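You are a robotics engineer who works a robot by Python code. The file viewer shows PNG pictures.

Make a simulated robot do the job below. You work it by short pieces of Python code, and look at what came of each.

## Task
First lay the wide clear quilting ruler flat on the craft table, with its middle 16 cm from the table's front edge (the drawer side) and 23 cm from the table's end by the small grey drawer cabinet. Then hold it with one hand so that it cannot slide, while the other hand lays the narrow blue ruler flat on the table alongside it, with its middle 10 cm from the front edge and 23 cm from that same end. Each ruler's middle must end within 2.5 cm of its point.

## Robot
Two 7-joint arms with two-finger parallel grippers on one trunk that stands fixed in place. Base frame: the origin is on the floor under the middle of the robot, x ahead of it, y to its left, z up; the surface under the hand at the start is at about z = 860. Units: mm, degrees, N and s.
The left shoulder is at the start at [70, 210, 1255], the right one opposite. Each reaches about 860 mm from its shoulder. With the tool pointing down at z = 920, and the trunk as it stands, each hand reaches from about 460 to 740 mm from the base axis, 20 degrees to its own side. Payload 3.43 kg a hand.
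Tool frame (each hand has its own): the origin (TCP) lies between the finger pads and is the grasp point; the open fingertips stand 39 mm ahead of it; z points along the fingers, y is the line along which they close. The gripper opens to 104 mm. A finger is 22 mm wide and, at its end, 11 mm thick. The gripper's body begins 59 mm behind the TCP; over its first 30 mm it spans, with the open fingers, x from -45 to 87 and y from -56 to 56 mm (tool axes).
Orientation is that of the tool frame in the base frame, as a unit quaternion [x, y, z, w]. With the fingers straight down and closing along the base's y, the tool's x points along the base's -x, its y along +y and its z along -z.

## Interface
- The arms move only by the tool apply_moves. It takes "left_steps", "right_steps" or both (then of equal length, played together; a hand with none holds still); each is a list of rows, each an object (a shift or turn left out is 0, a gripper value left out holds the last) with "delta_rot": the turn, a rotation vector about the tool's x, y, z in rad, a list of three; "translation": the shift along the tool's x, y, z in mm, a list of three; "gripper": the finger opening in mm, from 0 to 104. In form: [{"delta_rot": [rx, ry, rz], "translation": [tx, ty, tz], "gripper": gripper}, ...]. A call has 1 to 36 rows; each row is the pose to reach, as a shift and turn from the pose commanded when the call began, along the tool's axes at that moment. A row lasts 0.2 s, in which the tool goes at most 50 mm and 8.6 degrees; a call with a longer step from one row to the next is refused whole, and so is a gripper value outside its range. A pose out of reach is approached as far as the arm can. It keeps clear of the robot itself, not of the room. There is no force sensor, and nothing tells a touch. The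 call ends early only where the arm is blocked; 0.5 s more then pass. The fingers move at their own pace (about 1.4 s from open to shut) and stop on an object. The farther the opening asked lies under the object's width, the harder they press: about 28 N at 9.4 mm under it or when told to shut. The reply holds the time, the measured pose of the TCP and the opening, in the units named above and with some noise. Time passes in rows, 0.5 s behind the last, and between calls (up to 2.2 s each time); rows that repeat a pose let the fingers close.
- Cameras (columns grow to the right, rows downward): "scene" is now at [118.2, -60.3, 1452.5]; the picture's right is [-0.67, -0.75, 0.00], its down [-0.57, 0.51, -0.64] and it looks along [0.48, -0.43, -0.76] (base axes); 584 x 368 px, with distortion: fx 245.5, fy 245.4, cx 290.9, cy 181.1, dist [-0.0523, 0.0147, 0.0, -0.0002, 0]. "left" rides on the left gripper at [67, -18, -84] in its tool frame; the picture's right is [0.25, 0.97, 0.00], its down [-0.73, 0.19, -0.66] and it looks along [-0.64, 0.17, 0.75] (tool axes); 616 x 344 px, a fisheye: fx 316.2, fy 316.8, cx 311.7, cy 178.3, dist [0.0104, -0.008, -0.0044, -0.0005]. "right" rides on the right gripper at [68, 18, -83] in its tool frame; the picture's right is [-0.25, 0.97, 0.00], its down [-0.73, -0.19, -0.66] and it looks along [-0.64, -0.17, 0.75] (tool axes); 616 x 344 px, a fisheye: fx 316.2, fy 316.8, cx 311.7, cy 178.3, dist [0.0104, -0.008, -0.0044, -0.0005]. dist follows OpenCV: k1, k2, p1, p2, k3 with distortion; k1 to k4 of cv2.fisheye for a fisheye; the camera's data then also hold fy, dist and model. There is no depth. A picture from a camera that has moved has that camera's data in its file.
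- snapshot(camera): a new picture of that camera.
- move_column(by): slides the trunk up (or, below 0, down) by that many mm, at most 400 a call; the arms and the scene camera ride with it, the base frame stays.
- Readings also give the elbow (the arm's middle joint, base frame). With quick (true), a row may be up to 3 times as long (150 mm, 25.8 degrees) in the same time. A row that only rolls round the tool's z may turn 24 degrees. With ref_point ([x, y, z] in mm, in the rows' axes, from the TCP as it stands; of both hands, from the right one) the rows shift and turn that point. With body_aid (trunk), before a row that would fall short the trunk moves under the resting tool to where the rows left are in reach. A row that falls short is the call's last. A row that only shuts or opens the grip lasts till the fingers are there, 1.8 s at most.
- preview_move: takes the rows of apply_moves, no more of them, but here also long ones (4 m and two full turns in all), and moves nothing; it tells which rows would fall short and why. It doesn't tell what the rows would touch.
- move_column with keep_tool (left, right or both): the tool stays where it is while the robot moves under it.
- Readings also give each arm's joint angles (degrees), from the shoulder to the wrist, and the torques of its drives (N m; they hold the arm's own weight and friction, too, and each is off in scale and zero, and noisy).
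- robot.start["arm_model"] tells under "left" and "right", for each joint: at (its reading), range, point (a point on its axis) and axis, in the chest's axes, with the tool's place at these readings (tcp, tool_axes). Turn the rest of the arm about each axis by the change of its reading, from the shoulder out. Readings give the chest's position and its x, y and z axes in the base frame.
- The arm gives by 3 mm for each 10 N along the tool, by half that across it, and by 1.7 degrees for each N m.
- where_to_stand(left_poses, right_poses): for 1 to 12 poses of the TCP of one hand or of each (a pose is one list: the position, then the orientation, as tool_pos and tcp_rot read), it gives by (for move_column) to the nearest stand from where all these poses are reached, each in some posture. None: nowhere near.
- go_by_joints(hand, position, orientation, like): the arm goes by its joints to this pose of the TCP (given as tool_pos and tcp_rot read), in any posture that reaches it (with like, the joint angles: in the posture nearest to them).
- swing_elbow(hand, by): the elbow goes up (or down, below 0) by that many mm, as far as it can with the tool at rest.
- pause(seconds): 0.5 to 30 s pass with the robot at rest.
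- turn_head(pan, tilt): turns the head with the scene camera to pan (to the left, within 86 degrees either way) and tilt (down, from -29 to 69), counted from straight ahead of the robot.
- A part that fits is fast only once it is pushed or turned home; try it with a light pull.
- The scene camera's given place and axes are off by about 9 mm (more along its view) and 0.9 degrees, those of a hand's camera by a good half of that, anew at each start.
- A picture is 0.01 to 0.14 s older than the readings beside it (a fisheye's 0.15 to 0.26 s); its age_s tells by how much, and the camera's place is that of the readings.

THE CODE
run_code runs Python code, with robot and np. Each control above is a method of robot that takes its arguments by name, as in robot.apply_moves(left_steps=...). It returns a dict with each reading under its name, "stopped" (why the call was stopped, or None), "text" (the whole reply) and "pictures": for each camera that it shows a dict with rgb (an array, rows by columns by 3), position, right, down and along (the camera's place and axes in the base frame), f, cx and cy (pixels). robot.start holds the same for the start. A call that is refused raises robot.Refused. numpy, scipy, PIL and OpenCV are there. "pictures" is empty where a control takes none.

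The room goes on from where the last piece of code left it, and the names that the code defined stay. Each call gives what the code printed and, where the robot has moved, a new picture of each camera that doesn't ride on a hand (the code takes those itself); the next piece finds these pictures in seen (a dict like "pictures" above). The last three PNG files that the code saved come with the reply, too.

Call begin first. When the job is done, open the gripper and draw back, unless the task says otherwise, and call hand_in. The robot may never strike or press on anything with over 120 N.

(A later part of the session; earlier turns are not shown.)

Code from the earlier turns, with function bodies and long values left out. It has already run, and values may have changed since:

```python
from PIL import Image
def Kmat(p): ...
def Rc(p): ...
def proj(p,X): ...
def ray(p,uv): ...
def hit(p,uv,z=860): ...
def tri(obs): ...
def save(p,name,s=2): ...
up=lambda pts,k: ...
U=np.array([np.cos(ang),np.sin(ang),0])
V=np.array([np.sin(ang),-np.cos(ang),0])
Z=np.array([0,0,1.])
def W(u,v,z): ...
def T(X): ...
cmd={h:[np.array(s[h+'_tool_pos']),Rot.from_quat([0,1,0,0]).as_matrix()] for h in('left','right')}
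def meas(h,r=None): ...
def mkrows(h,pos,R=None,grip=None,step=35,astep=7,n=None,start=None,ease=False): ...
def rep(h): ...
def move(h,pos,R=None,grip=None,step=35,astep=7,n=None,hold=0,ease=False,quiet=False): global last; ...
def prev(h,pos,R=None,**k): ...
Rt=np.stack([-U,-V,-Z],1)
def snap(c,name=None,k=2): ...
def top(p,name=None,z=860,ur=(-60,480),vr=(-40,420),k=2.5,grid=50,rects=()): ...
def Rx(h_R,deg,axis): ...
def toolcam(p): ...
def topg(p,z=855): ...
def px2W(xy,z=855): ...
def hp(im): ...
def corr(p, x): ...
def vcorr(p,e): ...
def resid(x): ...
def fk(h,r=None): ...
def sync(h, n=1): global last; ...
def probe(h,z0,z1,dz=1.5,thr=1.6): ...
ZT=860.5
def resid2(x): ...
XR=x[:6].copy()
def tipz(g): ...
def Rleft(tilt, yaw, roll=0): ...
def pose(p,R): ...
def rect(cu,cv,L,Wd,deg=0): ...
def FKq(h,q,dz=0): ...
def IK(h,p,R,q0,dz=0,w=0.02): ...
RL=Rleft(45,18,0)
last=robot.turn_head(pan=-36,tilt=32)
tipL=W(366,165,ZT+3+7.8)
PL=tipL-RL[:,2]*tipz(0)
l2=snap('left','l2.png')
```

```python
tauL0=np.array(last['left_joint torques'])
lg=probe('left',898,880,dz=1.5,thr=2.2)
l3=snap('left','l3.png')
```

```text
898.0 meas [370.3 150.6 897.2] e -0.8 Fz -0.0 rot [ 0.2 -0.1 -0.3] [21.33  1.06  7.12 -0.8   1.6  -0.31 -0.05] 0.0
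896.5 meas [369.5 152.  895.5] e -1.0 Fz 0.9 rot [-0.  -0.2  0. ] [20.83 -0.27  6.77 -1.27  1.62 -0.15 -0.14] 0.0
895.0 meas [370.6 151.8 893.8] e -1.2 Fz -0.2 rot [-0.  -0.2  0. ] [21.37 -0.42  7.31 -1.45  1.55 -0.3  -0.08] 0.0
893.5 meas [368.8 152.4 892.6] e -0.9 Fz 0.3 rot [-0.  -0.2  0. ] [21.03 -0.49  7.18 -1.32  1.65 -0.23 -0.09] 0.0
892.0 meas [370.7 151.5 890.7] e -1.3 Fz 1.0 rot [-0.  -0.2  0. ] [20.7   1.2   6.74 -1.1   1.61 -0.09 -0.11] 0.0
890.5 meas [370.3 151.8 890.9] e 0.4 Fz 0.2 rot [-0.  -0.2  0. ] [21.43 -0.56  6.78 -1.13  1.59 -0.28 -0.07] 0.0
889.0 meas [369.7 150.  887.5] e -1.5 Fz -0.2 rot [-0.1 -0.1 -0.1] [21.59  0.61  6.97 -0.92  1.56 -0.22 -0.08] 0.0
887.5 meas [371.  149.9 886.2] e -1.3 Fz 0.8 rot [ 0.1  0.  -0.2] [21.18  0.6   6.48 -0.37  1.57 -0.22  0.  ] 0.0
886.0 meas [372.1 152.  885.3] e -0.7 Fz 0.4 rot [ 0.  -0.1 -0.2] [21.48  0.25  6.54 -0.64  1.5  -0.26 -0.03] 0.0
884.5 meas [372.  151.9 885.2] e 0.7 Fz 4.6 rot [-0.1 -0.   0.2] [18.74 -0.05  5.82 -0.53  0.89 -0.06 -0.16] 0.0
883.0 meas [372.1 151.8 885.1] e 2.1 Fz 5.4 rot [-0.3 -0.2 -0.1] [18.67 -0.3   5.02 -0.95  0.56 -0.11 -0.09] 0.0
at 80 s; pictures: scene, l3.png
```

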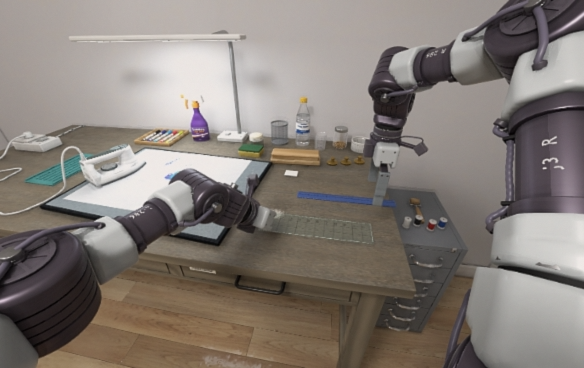

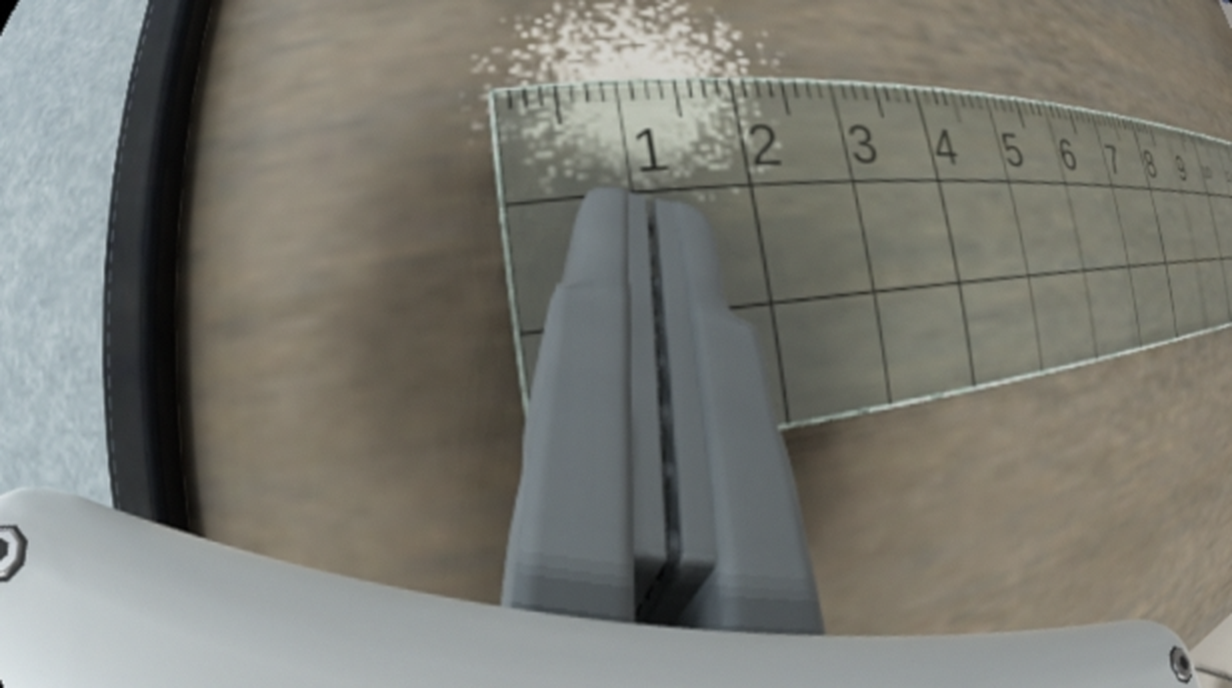

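```python
tauL0=np.mean([l[2] for l in lg[3:9]],0)
def FL():
    J=fk('left')[3];d=np.array(last['left_joint torques'])-tauL0
    w=1/np.array([.5,.6,.3,.4,.08,.08,.06])
    F=-np.linalg.lstsq(J*w[:,None],d*w,rcond=None)[0]
    return np.round([F@U,F@V,F@Z],1), round(-(J[:,2]@d)/(J[:,2]@J[:,2]),1)
for i in range(3):
    move('left',cmd['left'][0]-Z*1.5,hold=1); print(FL())
    if FL()[1]>15: break
l4=snap('left','l4.png')
```

```text
left T [372.  151.8 885. ] err [2.1 1.  3.5] rot err [-0.36 -0.07  0.03] open 0.0 q [91.3, -15.9, -97.3, 54.8, -39.4, -1.5, -81.2] tau [15.73, -2.38, 3.82, -0.35, 0.08, 0.19, 0.03]
(array([ 2.2, -2.8, 11.1]), np.float64(9.9))
left T [372.  151.8 884.9] err [2.1 1.  4.9] rot err [-0.54 -0.19 -0.17] open 0.0 q [91.2, -15.9, -97.4, 54.8, -39.2, -1.6, -81.2] tau [14.86, -0.4, 4.07, -0.3, -0.32, 0.2, -0.17]
(array([ 1.1, -0.2, 10.4]), np.float64(10.9))
left T [372.  151.8 884.8] err [2.1 1.  6.3] rot err [-0.59 -0.12  0.04] open 0.0 q [91.1, -15.9, -97.4, 54.7, -39.0, -1.6, -81.3] tau [13.04, -0.29, 2.19, 0.15, -0.9, 0.06, -0.1]
(array([ 1. , -2.6, 15.5]), np.float64(14.9))
at 82 s; pictures: scene, l4.png
```

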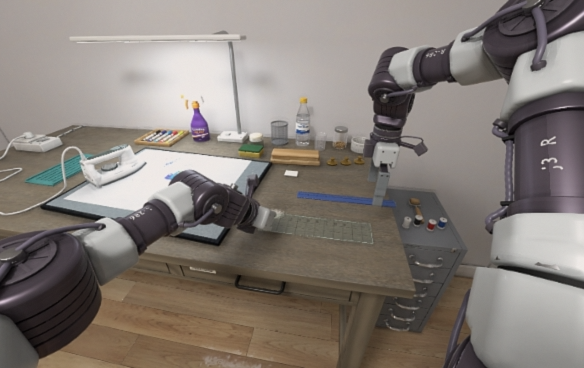

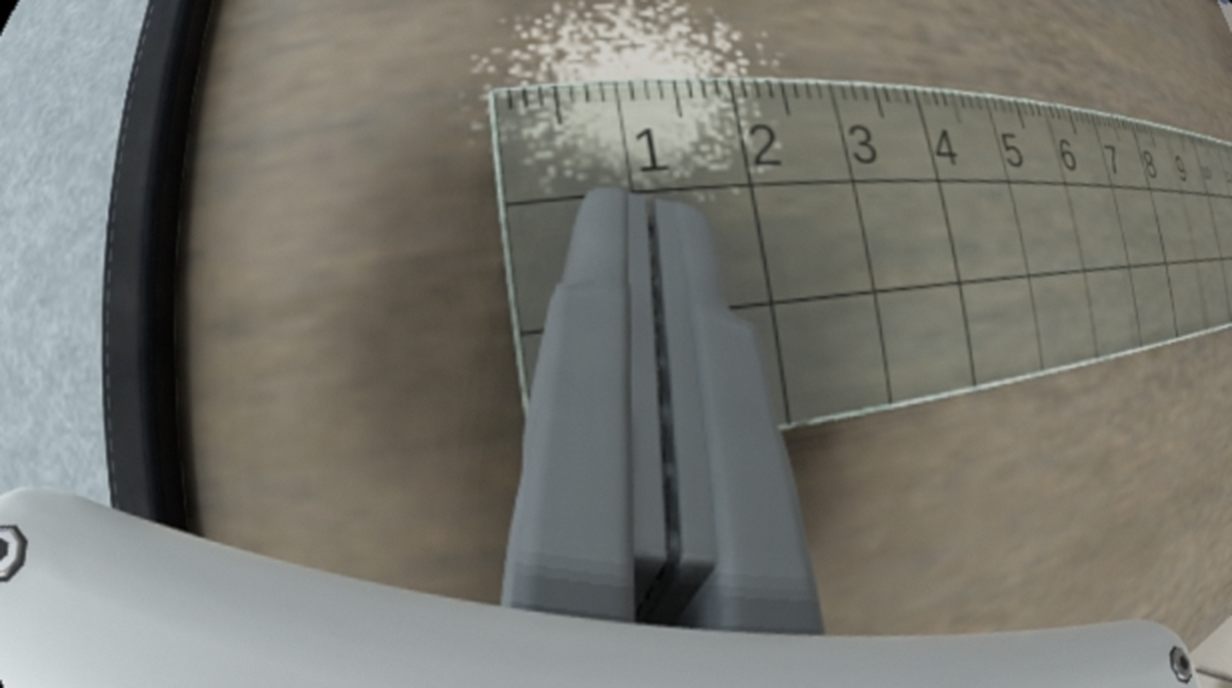

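```python
Rb=Rx(Rt,0.3,Z)
move('right',W(143,316,925),Rb,grip=46,step=20,hold=2)
sync('right',2)
move('right',W(143,316,899),Rb,step=8,hold=2)
print(FL(),T(last['left_tool_pos']),last['chest position'])
b1=snap('right','b1.png')
top(corr(b1,XR),'tb1.png',z=ZT+2.5,ur=(70,290),vr=(260,370),k=6,grid=10,rects=[rect(151.8,315.5,311,34,0.3)])
```

```text
right T [143.5 316.3 927. ] err [0.5 0.3 2. ] rot err [-0.15  0.06 -0.13] open 45.9 q [-56.1, 143.4, 2.1, 53.2, -42.7, 57.7, 66.6] tau [18.84, 8.74, 2.26, -8.0, 0.0, 0.11, 0.03]
sync right [143.5 316.4 927.2] [0.   0.05 0.05]
right T [141.5 315.7 897.4] err [-1.5 -0.3 -1.6] rot err [-0.26  0.02 -0.13] open 45.9 q [-58.8, 141.8, 4.6, 54.2, -41.4, 54.2, 67.8] tau [18.55, 7.82, 2.09, -7.86, -0.02, 0.21, -0.02]
(array([ 0. ,  1.2, 13. ]), np.float64(13.4)) [371.9 151.9 884.8] [2.5, -2.3, 1095.6]
at 87 s; pictures: scene, b1.png, tb1.png
```

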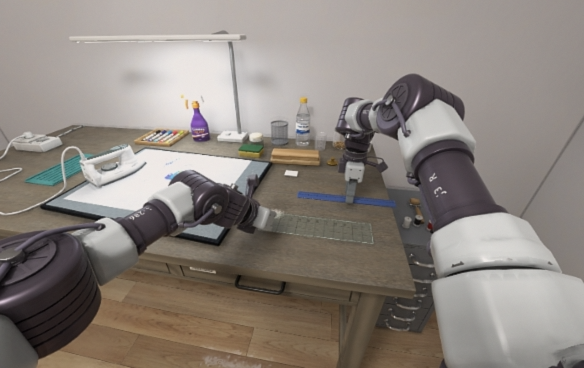

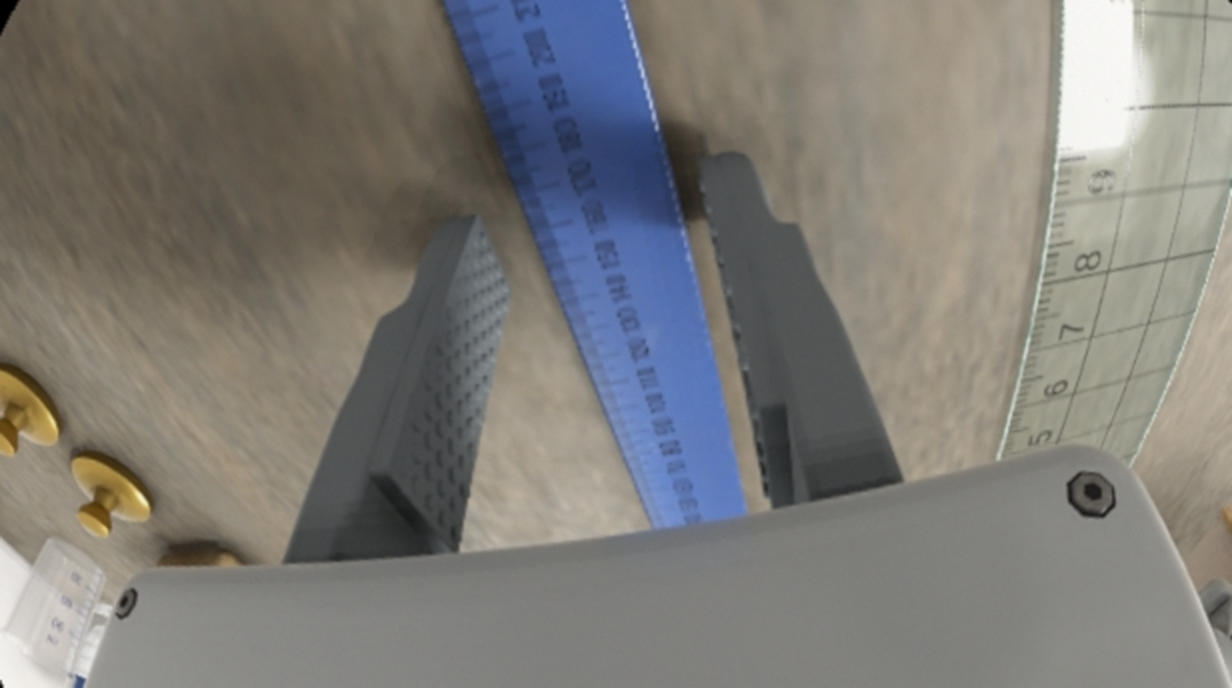

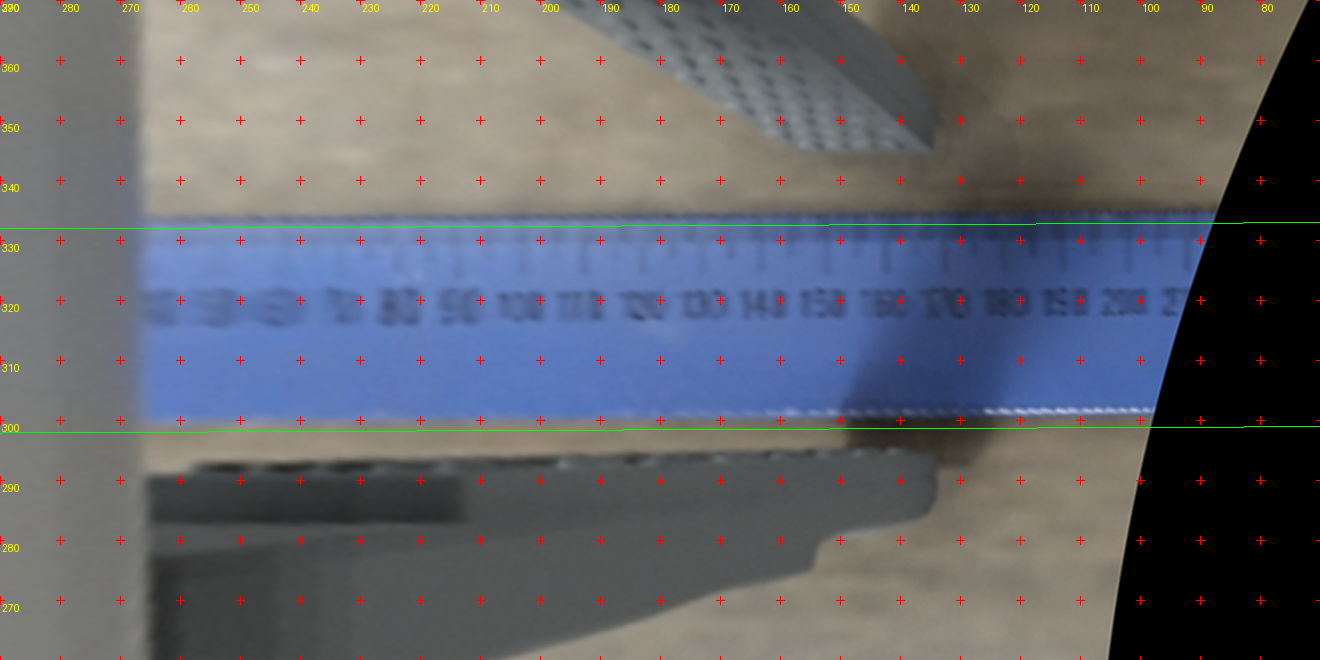

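```python
lg=probe('right',895,884.5,dz=1.5,thr=2.8)
```

```text
895.0 meas [142.5 317.  894.5] e -0.5 Fz -0.0 rot [-0.3  0.  -0.1] [18.77  7.76  2.48 -7.41 -0.02  0.06  0.04] 45.9
893.5 meas [143.6 316.1 892. ] e -1.5 Fz -0.1 rot [-0.1  0.1 -0.1] [18.39  8.36  2.25 -7.94 -0.1   0.09  0.09] 45.9
892.0 meas [142.6 315.6 891.1] e -0.9 Fz 1.4 rot [-0.3  0.  -0.1] [17.78  7.72  2.38 -7.55 -0.07  0.08  0.04] 45.9
890.5 meas [142.6 317.2 888. ] e -2.5 Fz 0.1 rot [-0.1  0.1 -0.1] [18.62  7.53  2.67 -7.75 -0.06  0.04  0.04] 45.9
889.0 meas [142.5 317.1 887.9] e -1.1 Fz 3.9 rot [-0.1  0.1 -0.1] [16.28  7.31  2.72 -7.42  0.02 -0.02  0.02] 45.4
887.5 meas [142.6 317.  887.9] e 0.4 Fz 5.6 rot [-0.1  0.1 -0.1] [15.71  6.96  2.34 -6.66  0.   -0.01  0.1 ] 45.4
886.0 meas [142.6 316.9 887.8] e 1.8 Fz 9.6 rot [-0.1 -0.  -0.1] [14.13  6.4   2.1  -4.93  0.08  0.03  0.05] 45.2
884.5 meas [142.6 316.9 887.8] e 3.3 Fz 12.3 rot [-0.1 -0.  -0.1] [12.59  5.52  2.63 -4.95  0.11  0.06  0.03] 45.2
at 90 s; pictures: scene
```

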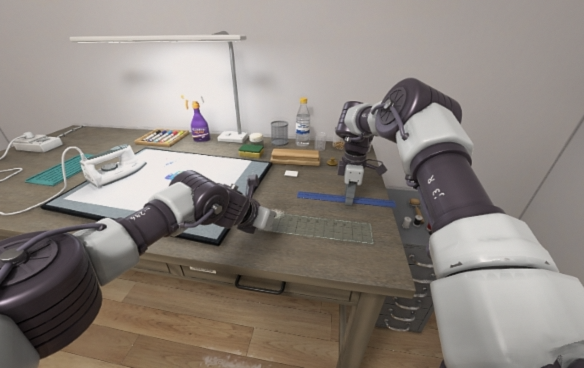

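```python
move('right',cmd['right'][0]+Z*0.8,grip=23,hold=5)
b2=snap('right','b2.png')
if 29<last['right_opening']<37:
    move('right',cmd['right'][0]+Z*22,step=4,hold=2)
    b3=snap('right','b3.png')
print(FL(),T(last['left_tool_pos']))
```

```text
right T [143.4 316.3 886.9] err [0.4 0.3 1.6] rot err [-0.11 -0.04 -0.13] open 33.7 q [-60.2, 141.5, 5.3, 54.0, -40.8, 53.5, 68.2] tau [15.72, 6.7, 2.03, -6.23, 0.12, 0.2, -0.02]
right T [144.  315.8 905.6] err [ 1.  -0.2 -1.7] rot err [-0.11 -0.04 -0.13] open 22.9 q [-58.0, 142.4, 3.9, 54.0, -41.9, 55.3, 67.5] tau [18.88, 7.78, 2.54, -7.33, -0.14, 0.07, -0.01]
(array([ 0.9, -1.6, 15.6]), np.float64(15.0)) [371.8 152.  884.8]
at 94 s; pictures: scene, b2.png, b3.png
```

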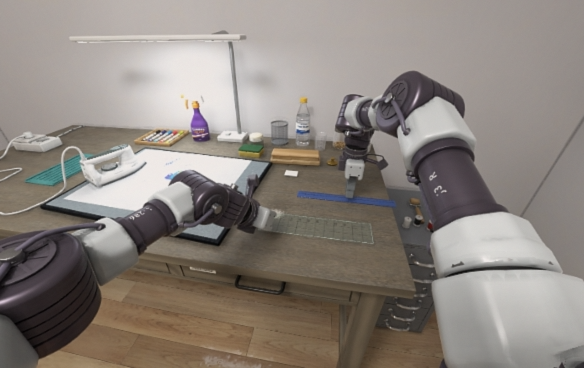

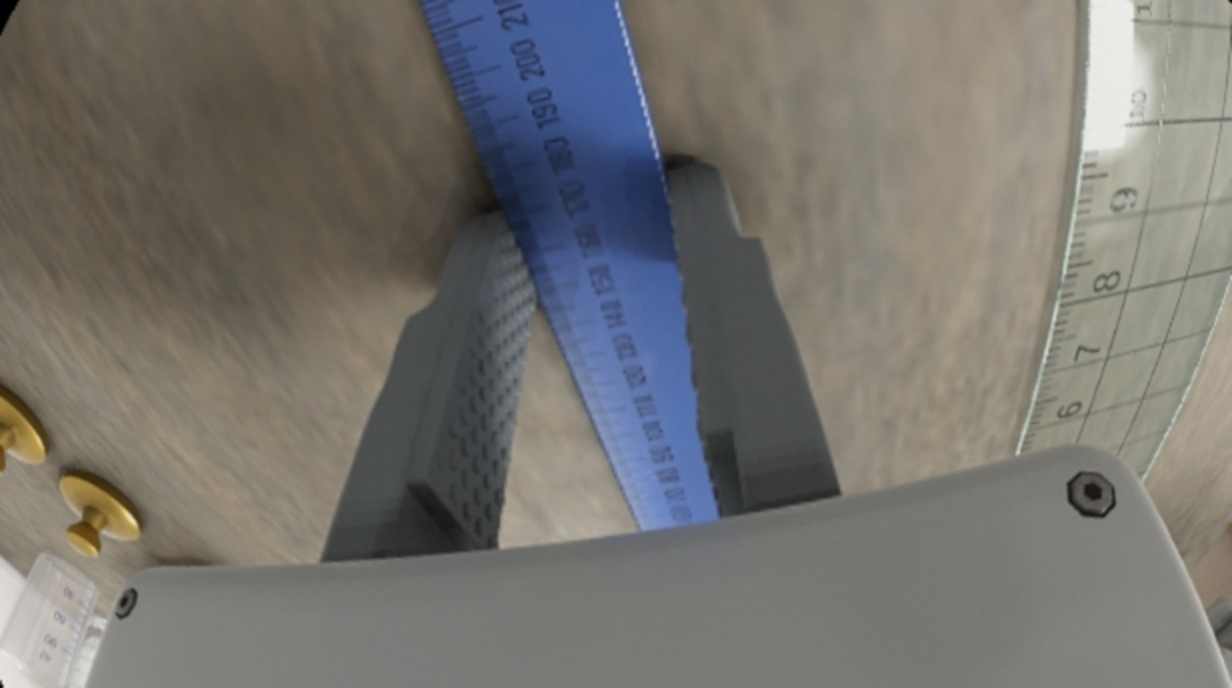

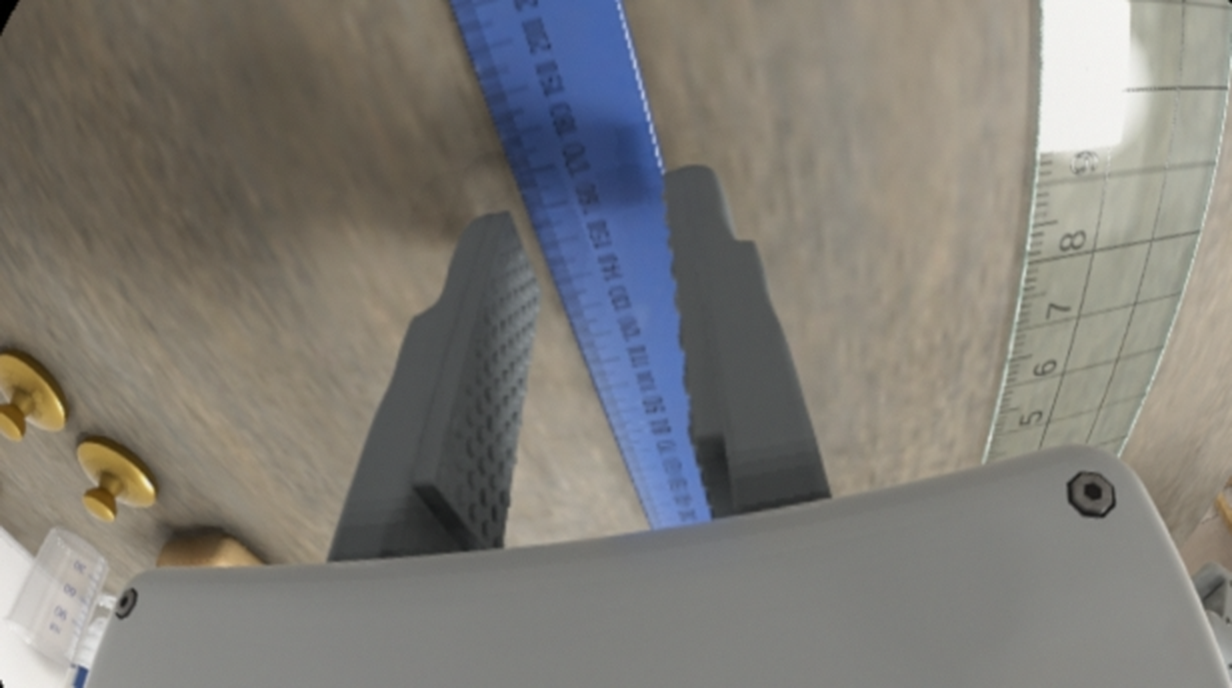

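```python
print(b2['age_s'],b3['age_s'])
last=robot.pause(seconds=0.5); rep('right')
b4=snap('right','b4.png')
top(corr(b4,XR),'tb4.png',z=ZT+2.5,ur=(70,290),vr=(260,370),k=6,grid=10,rects=[rect(151.8,317.5,311,34,0.3)])
Image.fromarray(b2['rgb'][40:190,200:390]).resize((1330,1050),Image.BICUBIC).save('crop.png')
```

```text
0.202 0.201
right T [144.1 315.8 905.7] err [ 1.1 -0.2 -1.6] rot err [-0.11 -0.04 -0.13] open 22.9 q [-58.0, 142.4, 3.9, 54.0, -41.9, 55.3, 67.5] tau [18.48, 7.68, 2.24, -7.49, -0.15, 0.11, -0.02]
at 94 s; pictures: scene, b4.png, tb4.png, crop.png
```

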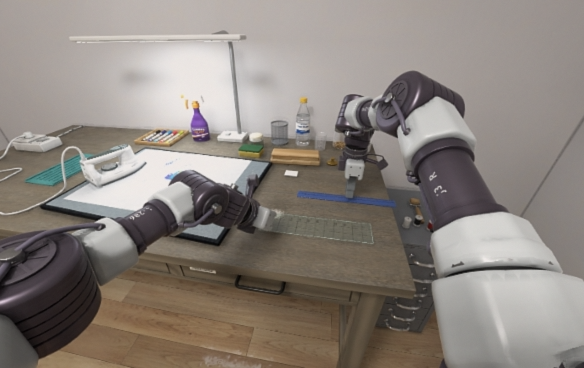

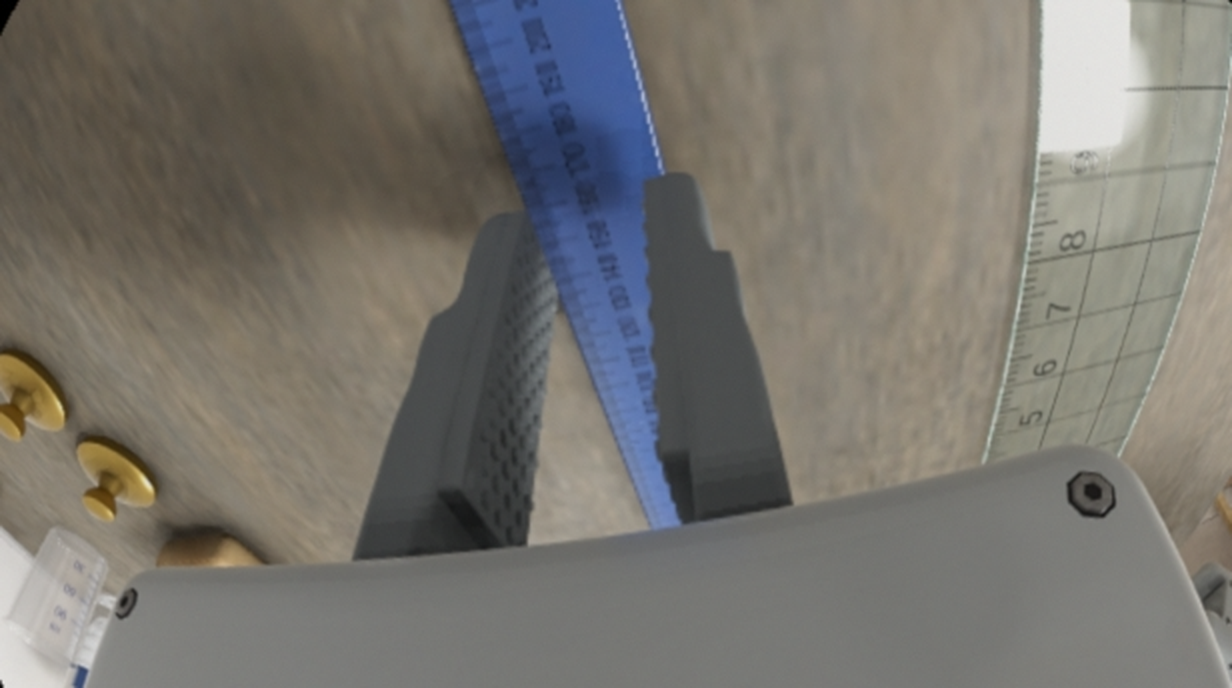

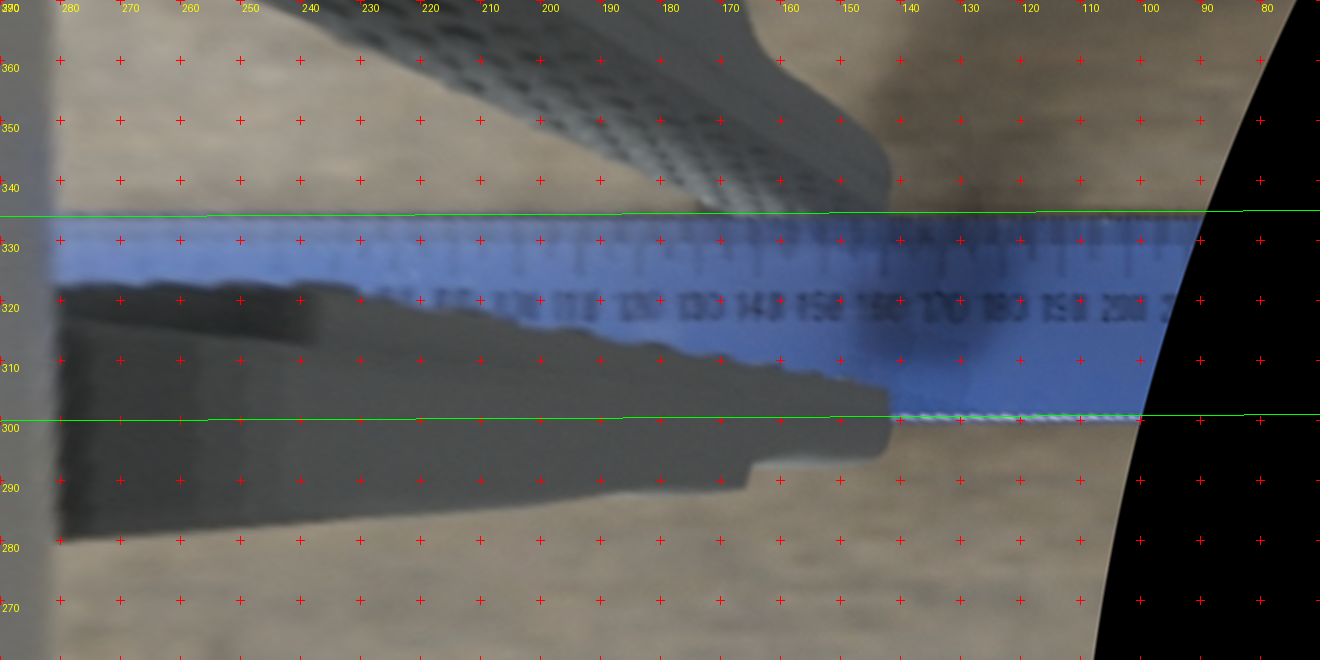

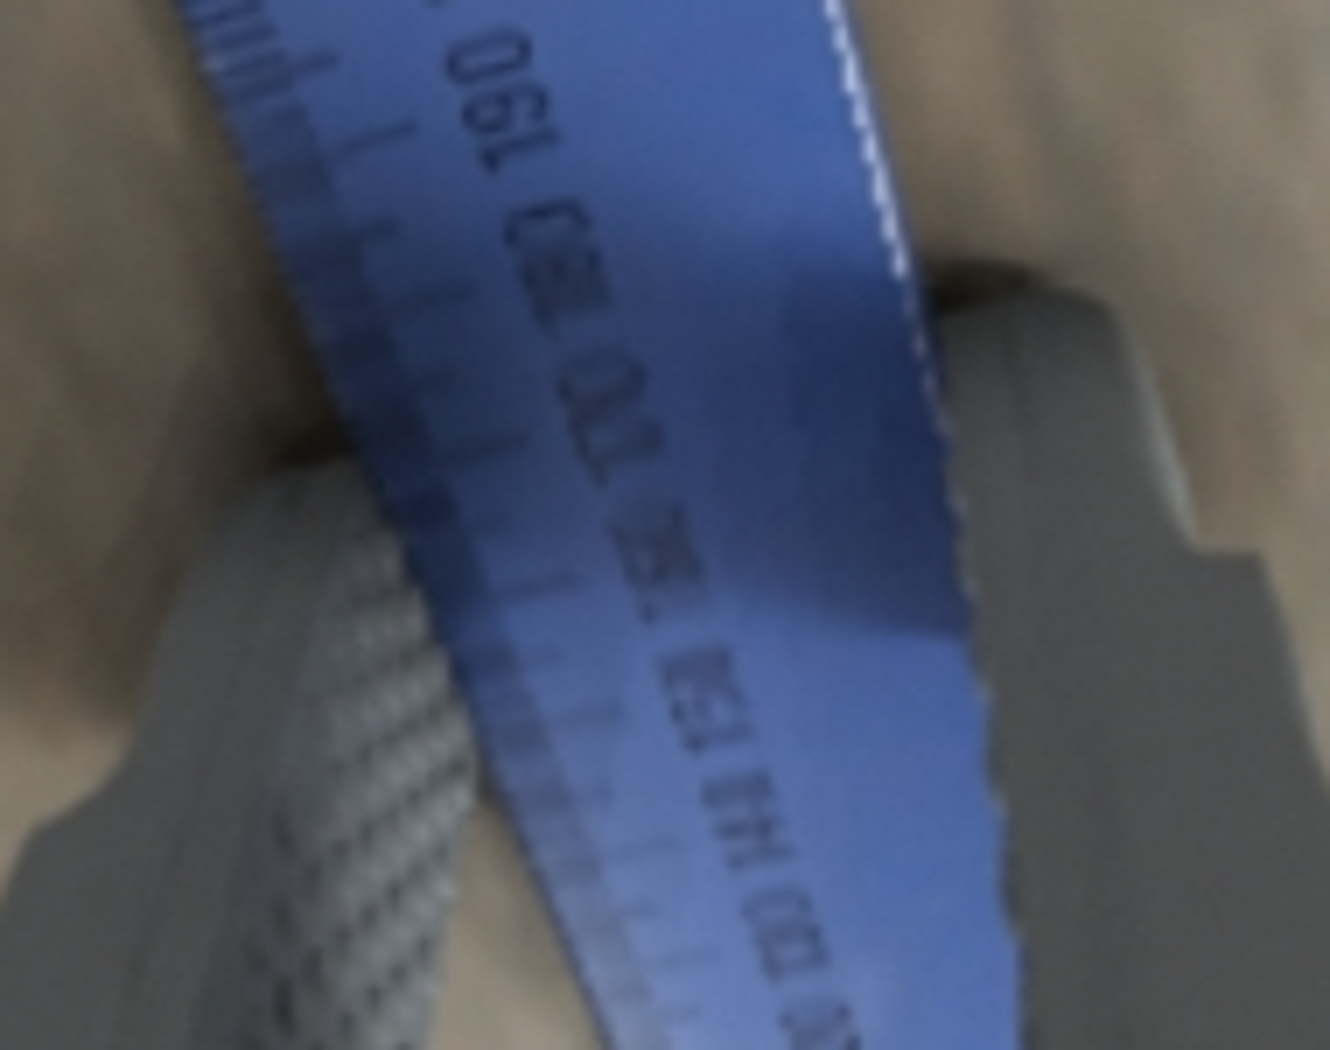

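```python
sync('right',2)
move('right',W(153.5,317,895),Rb,grip=44,step=6,hold=3)
lg=probe('right',891.5,883.5,dz=1.6,thr=4.5)
move('right',cmd['right'][0],grip=30,hold=3)
seq=[snap('right')]
def blue_meas(p):
    # blue edges on some picture rows (pixel columns)
    im=p['rgb'].astype(float);m=(im[...,2]-im[...,0])/(im.sum(2)+1)
    out=[]
    for row in(5,50,250):
        a=m[row-1:row+2].mean(0)[180:400];t=(a.max()+np.median(a[:15]))/2;ix=np.where(a>t)[0]
        i0,i1=ix[0],ix[-1]
        x0=i0-(a[i0]-t)/(a[i0]-a[i0-1]);x1=i1+(a[i1]-t)/(a[i1]-a[min(i1+1,len(a)-1)]+1e-9)
        out.append((round(float(x0)+180,1),round(float(x1)+180,1)))
    return out
print(blue_meas(seq[0]))
for i in range(4):
    move('right',cmd['right'][0]+Z*2.0,hold=1)
    seq.append(snap('right'));print(blue_meas(seq[-1]))
    if last['right_opening']<31.5: break
save(seq[0],'q0.png');save(seq[-1],'q1.png')
print(FL())
```

```text
sync right [144.1 315.8 905.6] [0.   0.   0.05]
right T [152.3 316.7 895.2] err [-1.2 -0.3  0.2] rot err [0.   0.   0.38] open 43.6 q [-60.1, 142.9, 5.1, 53.1, -41.0, 55.0, 68.3] tau [19.56, 6.85, 2.85, -7.49, -0.19, 0.14, 0.1]
891.5 meas [153.  316.9 891.2] e -0.3 Fz -0.0 rot [0.  0.  0.4] [18.5   6.83  2.84 -7.17 -0.1  -0.02  0.03] 43.6
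889.9 meas [153.9 318.6 890.3] e 0.4 Fz 0.2 rot [0.  0.  0.4] [18.49  6.3   2.11 -7.48 -0.03  0.15 -0.01] 43.6
888.3 meas [152.6 316.8 889.3] e 1.0 Fz -2.1 rot [0.1 0.  0.4] [19.65  6.87  2.36 -7.75 -0.16  0.08  0.07] 43.6
886.7 meas [152.5 317.  889.2] e 2.5 Fz 1.4 rot [0.  0.  0.4] [17.38  7.47  1.3  -7.32  0.    0.06 -0.01] 43.6
885.1 meas [152.6 316.9 889.1] e 4.0 Fz 5.3 rot [0.  0.  0.4] [15.35  6.83  1.93 -6.59  0.12 -0.02  0.03] 43.6
883.5 meas [152.6 316.9 889.1] e 5.6 Fz 6.9 rot [0.  0.  0.4] [14.63  6.49  2.17 -6.04  0.18 -0.05  0.06] 43.6
right T [152.7 318.4 886.2] err [-0.8  1.4  2.7] rot err [0.   0.   0.38] open 33.9 q [-61.3, 142.6, 5.7, 52.7, -40.5, 54.4, 68.6] tau [15.53, 6.25, 2.76, -5.96, -0.02, 0.07, 0.07]
[(214.1, 313.1), (230.8, 323.3), (316.1, 359.5)]
right T [152.7 318.2 886.2] err [-0.8  1.2  0.7] rot err [0.   0.   0.38] open 33.9 q [-61.0, 142.5, 5.7, 53.1, -40.6, 54.2, 68.6] tau [17.68, 6.32, 2.63, -5.69, -0.23, 0.26, -0.02]
[(214.1, 313.1), (230.8, 323.6), (316.0, 359.4)]
right T [152.2 318.4 886.4] err [-1.3  1.4 -1.1] rot err [0.11 0.04 0.38] open 33.9 q [-61.0, 142.5, 5.6, 53.0, -40.6, 54.5, 68.5] tau [19.96, 7.45, 2.02, -8.08, -0.15, 0.24, -0.05]
[(213.9, 313.1), (230.7, 323.2), (316.2, 359.4)]
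right T [152.  317.  889.2] err [-1.5  0.  -0.3] rot err [0.11 0.04 0.38] open 33.9 q [-60.8, 142.7, 5.4, 52.8, -40.7, 54.8, 68.4] tau [19.37, 6.74, 2.24, -7.37, -0.08, 0.15, 0.11]
[(213.7, 313.2), (230.4, 324.0), (316.1, 359.5)]
right T [152.8 317.9 890.8] err [-0.7  0.9 -0.7] rot err [0.11 0.04 0.38] open 33.9 q [-60.8, 142.8, 5.3, 52.7, -40.7, 55.0, 68.4] tau [19.44, 8.13, 2.23, -7.97, -0.19, 0.22, -0.09]
[(213.6, 313.3), (230.3, 324.2), (316.0, 359.5)]
(array([ 0.4,  0.3, 13.6]), np.float64(13.9))
at 104 s; pictures: scene, q0.png, q1.png
```

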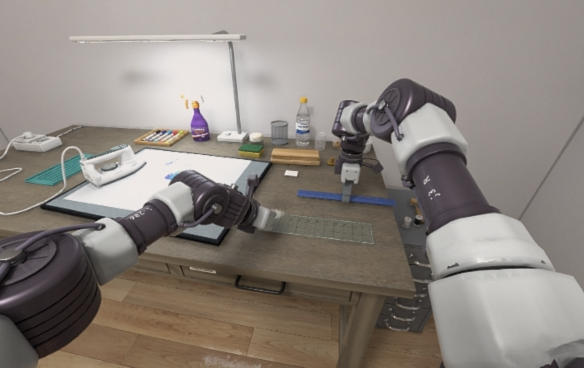

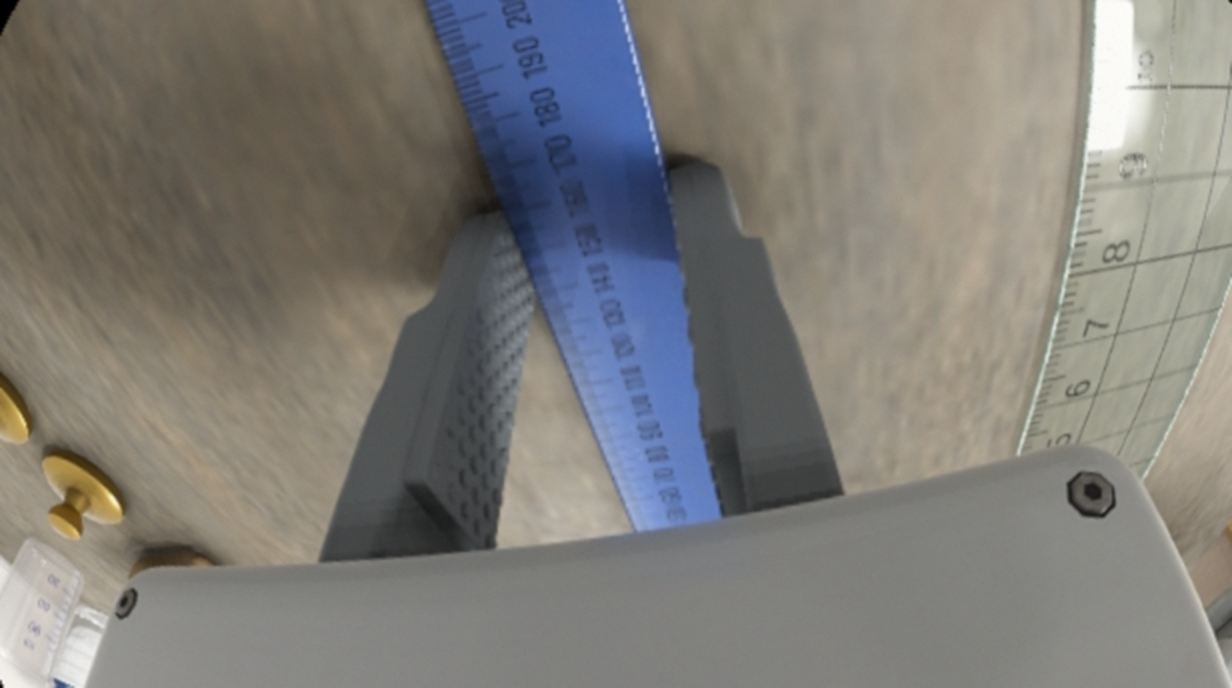

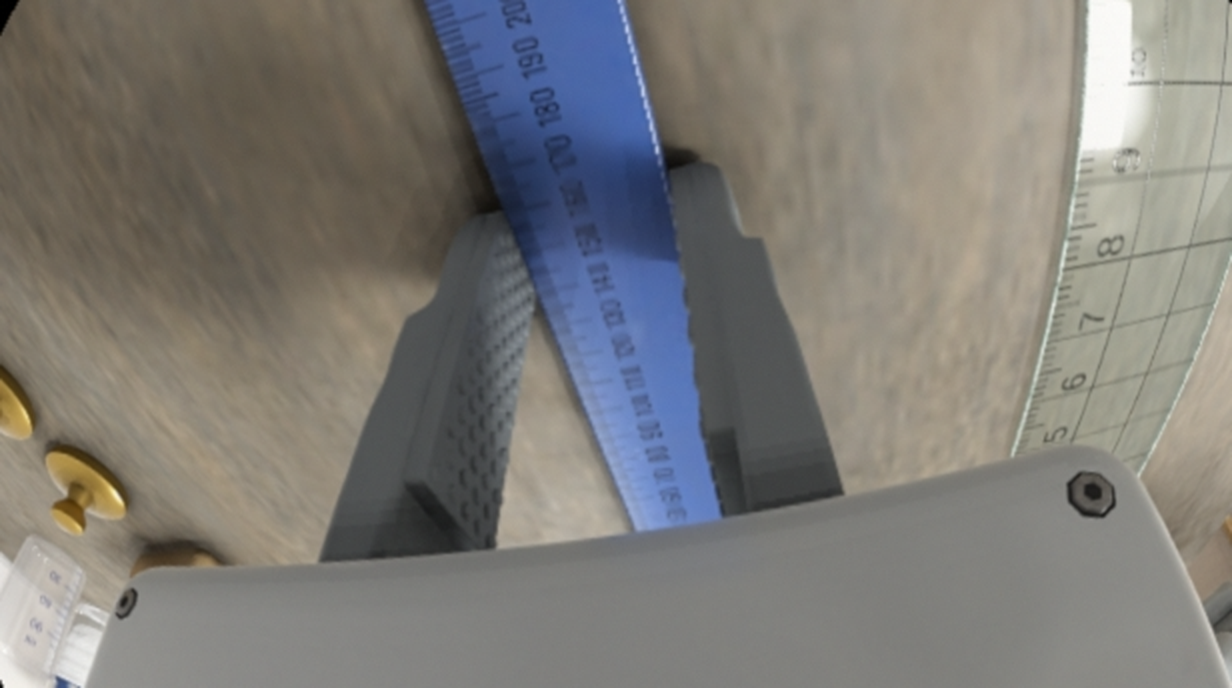

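```python
move('right',W(148,245,892.5),Rt,n=12,ease=True,hold=1)
q2=snap('right','q2.png');print(blue_meas(q2),FL(),T(last['left_tool_pos']))
last=robot.pause(seconds=1.5); rep('right')
q3=snap('right');print(blue_meas(q3))
s3=snap('scene','s3.png',3)
```

```text
right T [146.9 245.6 893.6] err [-1.1  0.6  1.1] rot err [ 0.45 -0.19  0.27] open 33.9 q [-45.8, 136.7, 8.1, 79.5, -46.9, 38.3, 73.7] tau [16.48, 10.31, 4.52, -6.44, -0.16, 0.29, -0.07]
[(213.2, 313.2), (230.0, 324.3), (311.5, 359.2)] (array([ 0.3, -0.5, 14.3]), np.float64(14.3)) [371.7 152.1 884.8]
right T [146.7 244.3 892.1] err [-1.3 -0.7 -0.4] rot err [-0.11 -0.04  0.06] open 33.9 q [-45.5, 136.5, 8.2, 80.2, -46.8, 37.4, 74.0] tau [16.14, 10.11, 4.87, -5.92, -0.14, 0.11, 0.02]
[(213.2, 313.2), (230.0, 324.3), (311.6, 359.3)]
at 108 s; pictures: scene, q2.png, s3.png
```

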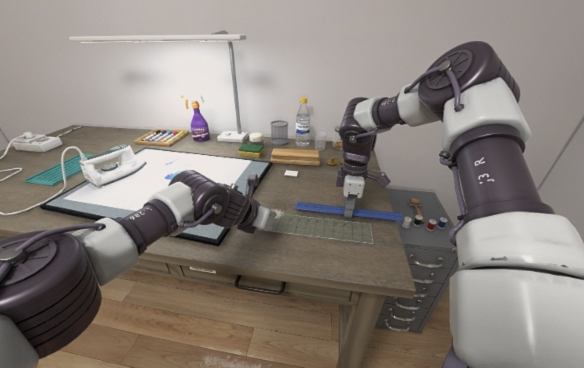

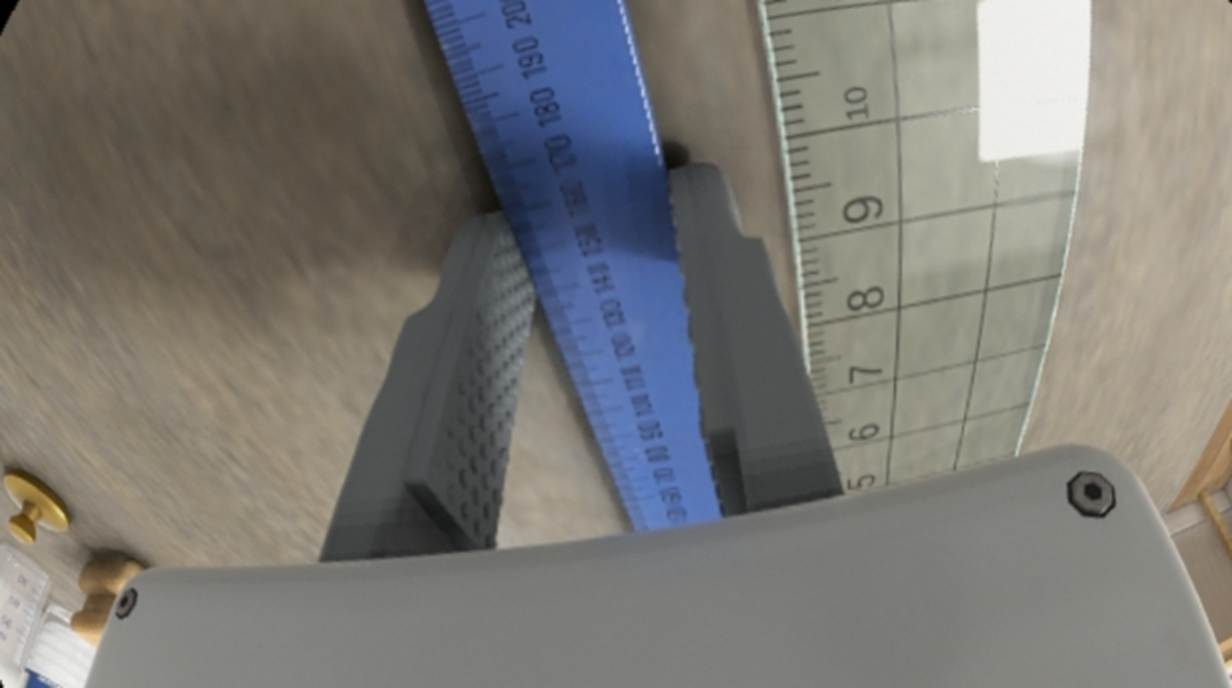

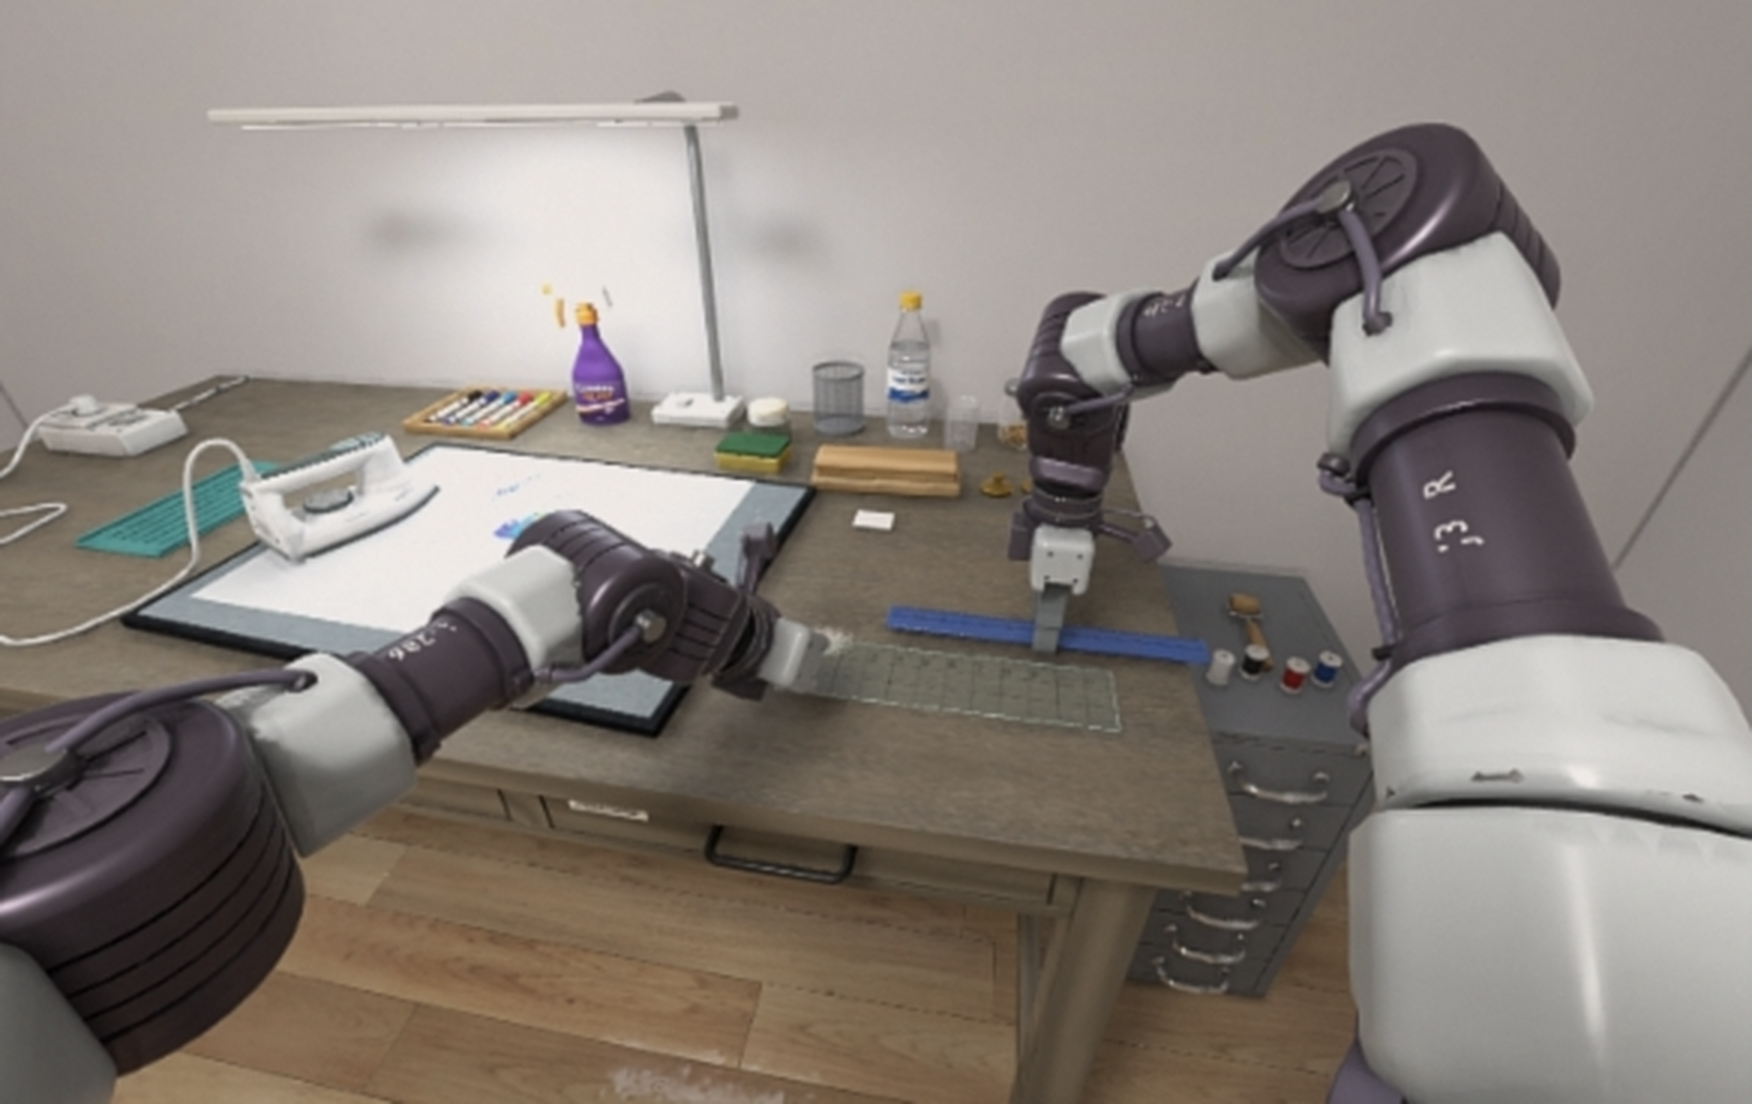

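```python
move('right',W(148,245,899),Rt,n=3,ease=True)
if last['right_opening']>32:
    move('right',W(148,94,899),Rt,n=18,ease=True)
    move('right',W(148,94,893),Rt,n=3,ease=True,hold=1)
q4=snap('right','q4.png');print(blue_meas(q4),FL(),T(last['left_tool_pos']))
prev('right',W(237,96,892),Rt,step=10)
s4=snap('scene','s4.png',3)
```

```text
right T [146.8 243.5 898.9] err [-1.2 -1.5 -0.1] rot err [0.   0.   0.06] open 33.9 q [-44.8, 136.8, 7.9, 80.1, -47.3, 38.1, 73.7] tau [15.92, 11.05, 4.55, -6.5, -0.13, 0.24, 0.02]
right T [145.6  94.1 899.7] err [-2.4  0.1  0.7] rot err [0.36 0.02 0.17] open 33.9 q [-27.0, 129.7, 9.9, 119.2, -53.0, 19.8, 94.3] tau [12.29, 11.36, 5.67, -4.12, -0.13, 0.03, -0.02]
right T [146.4  93.  893.2] err [-1.6 -1.   0.2] rot err [0.36 0.02 0.17] open 33.9 q [-28.0, 129.5, 9.9, 119.1, -52.6, 19.0, 94.4] tau [12.05, 11.0, 6.16, -3.52, 0.01, 0.15, 0.01]
[(213.2, 313.1), (230.6, 323.2), (311.8, 358.9)] (array([ 0.6,  1.6, 14.1]), np.float64(14.5)) [371.6 152.  884.8]
every row is in reach
at 114 s; pictures: scene, q4.png, s4.png
```

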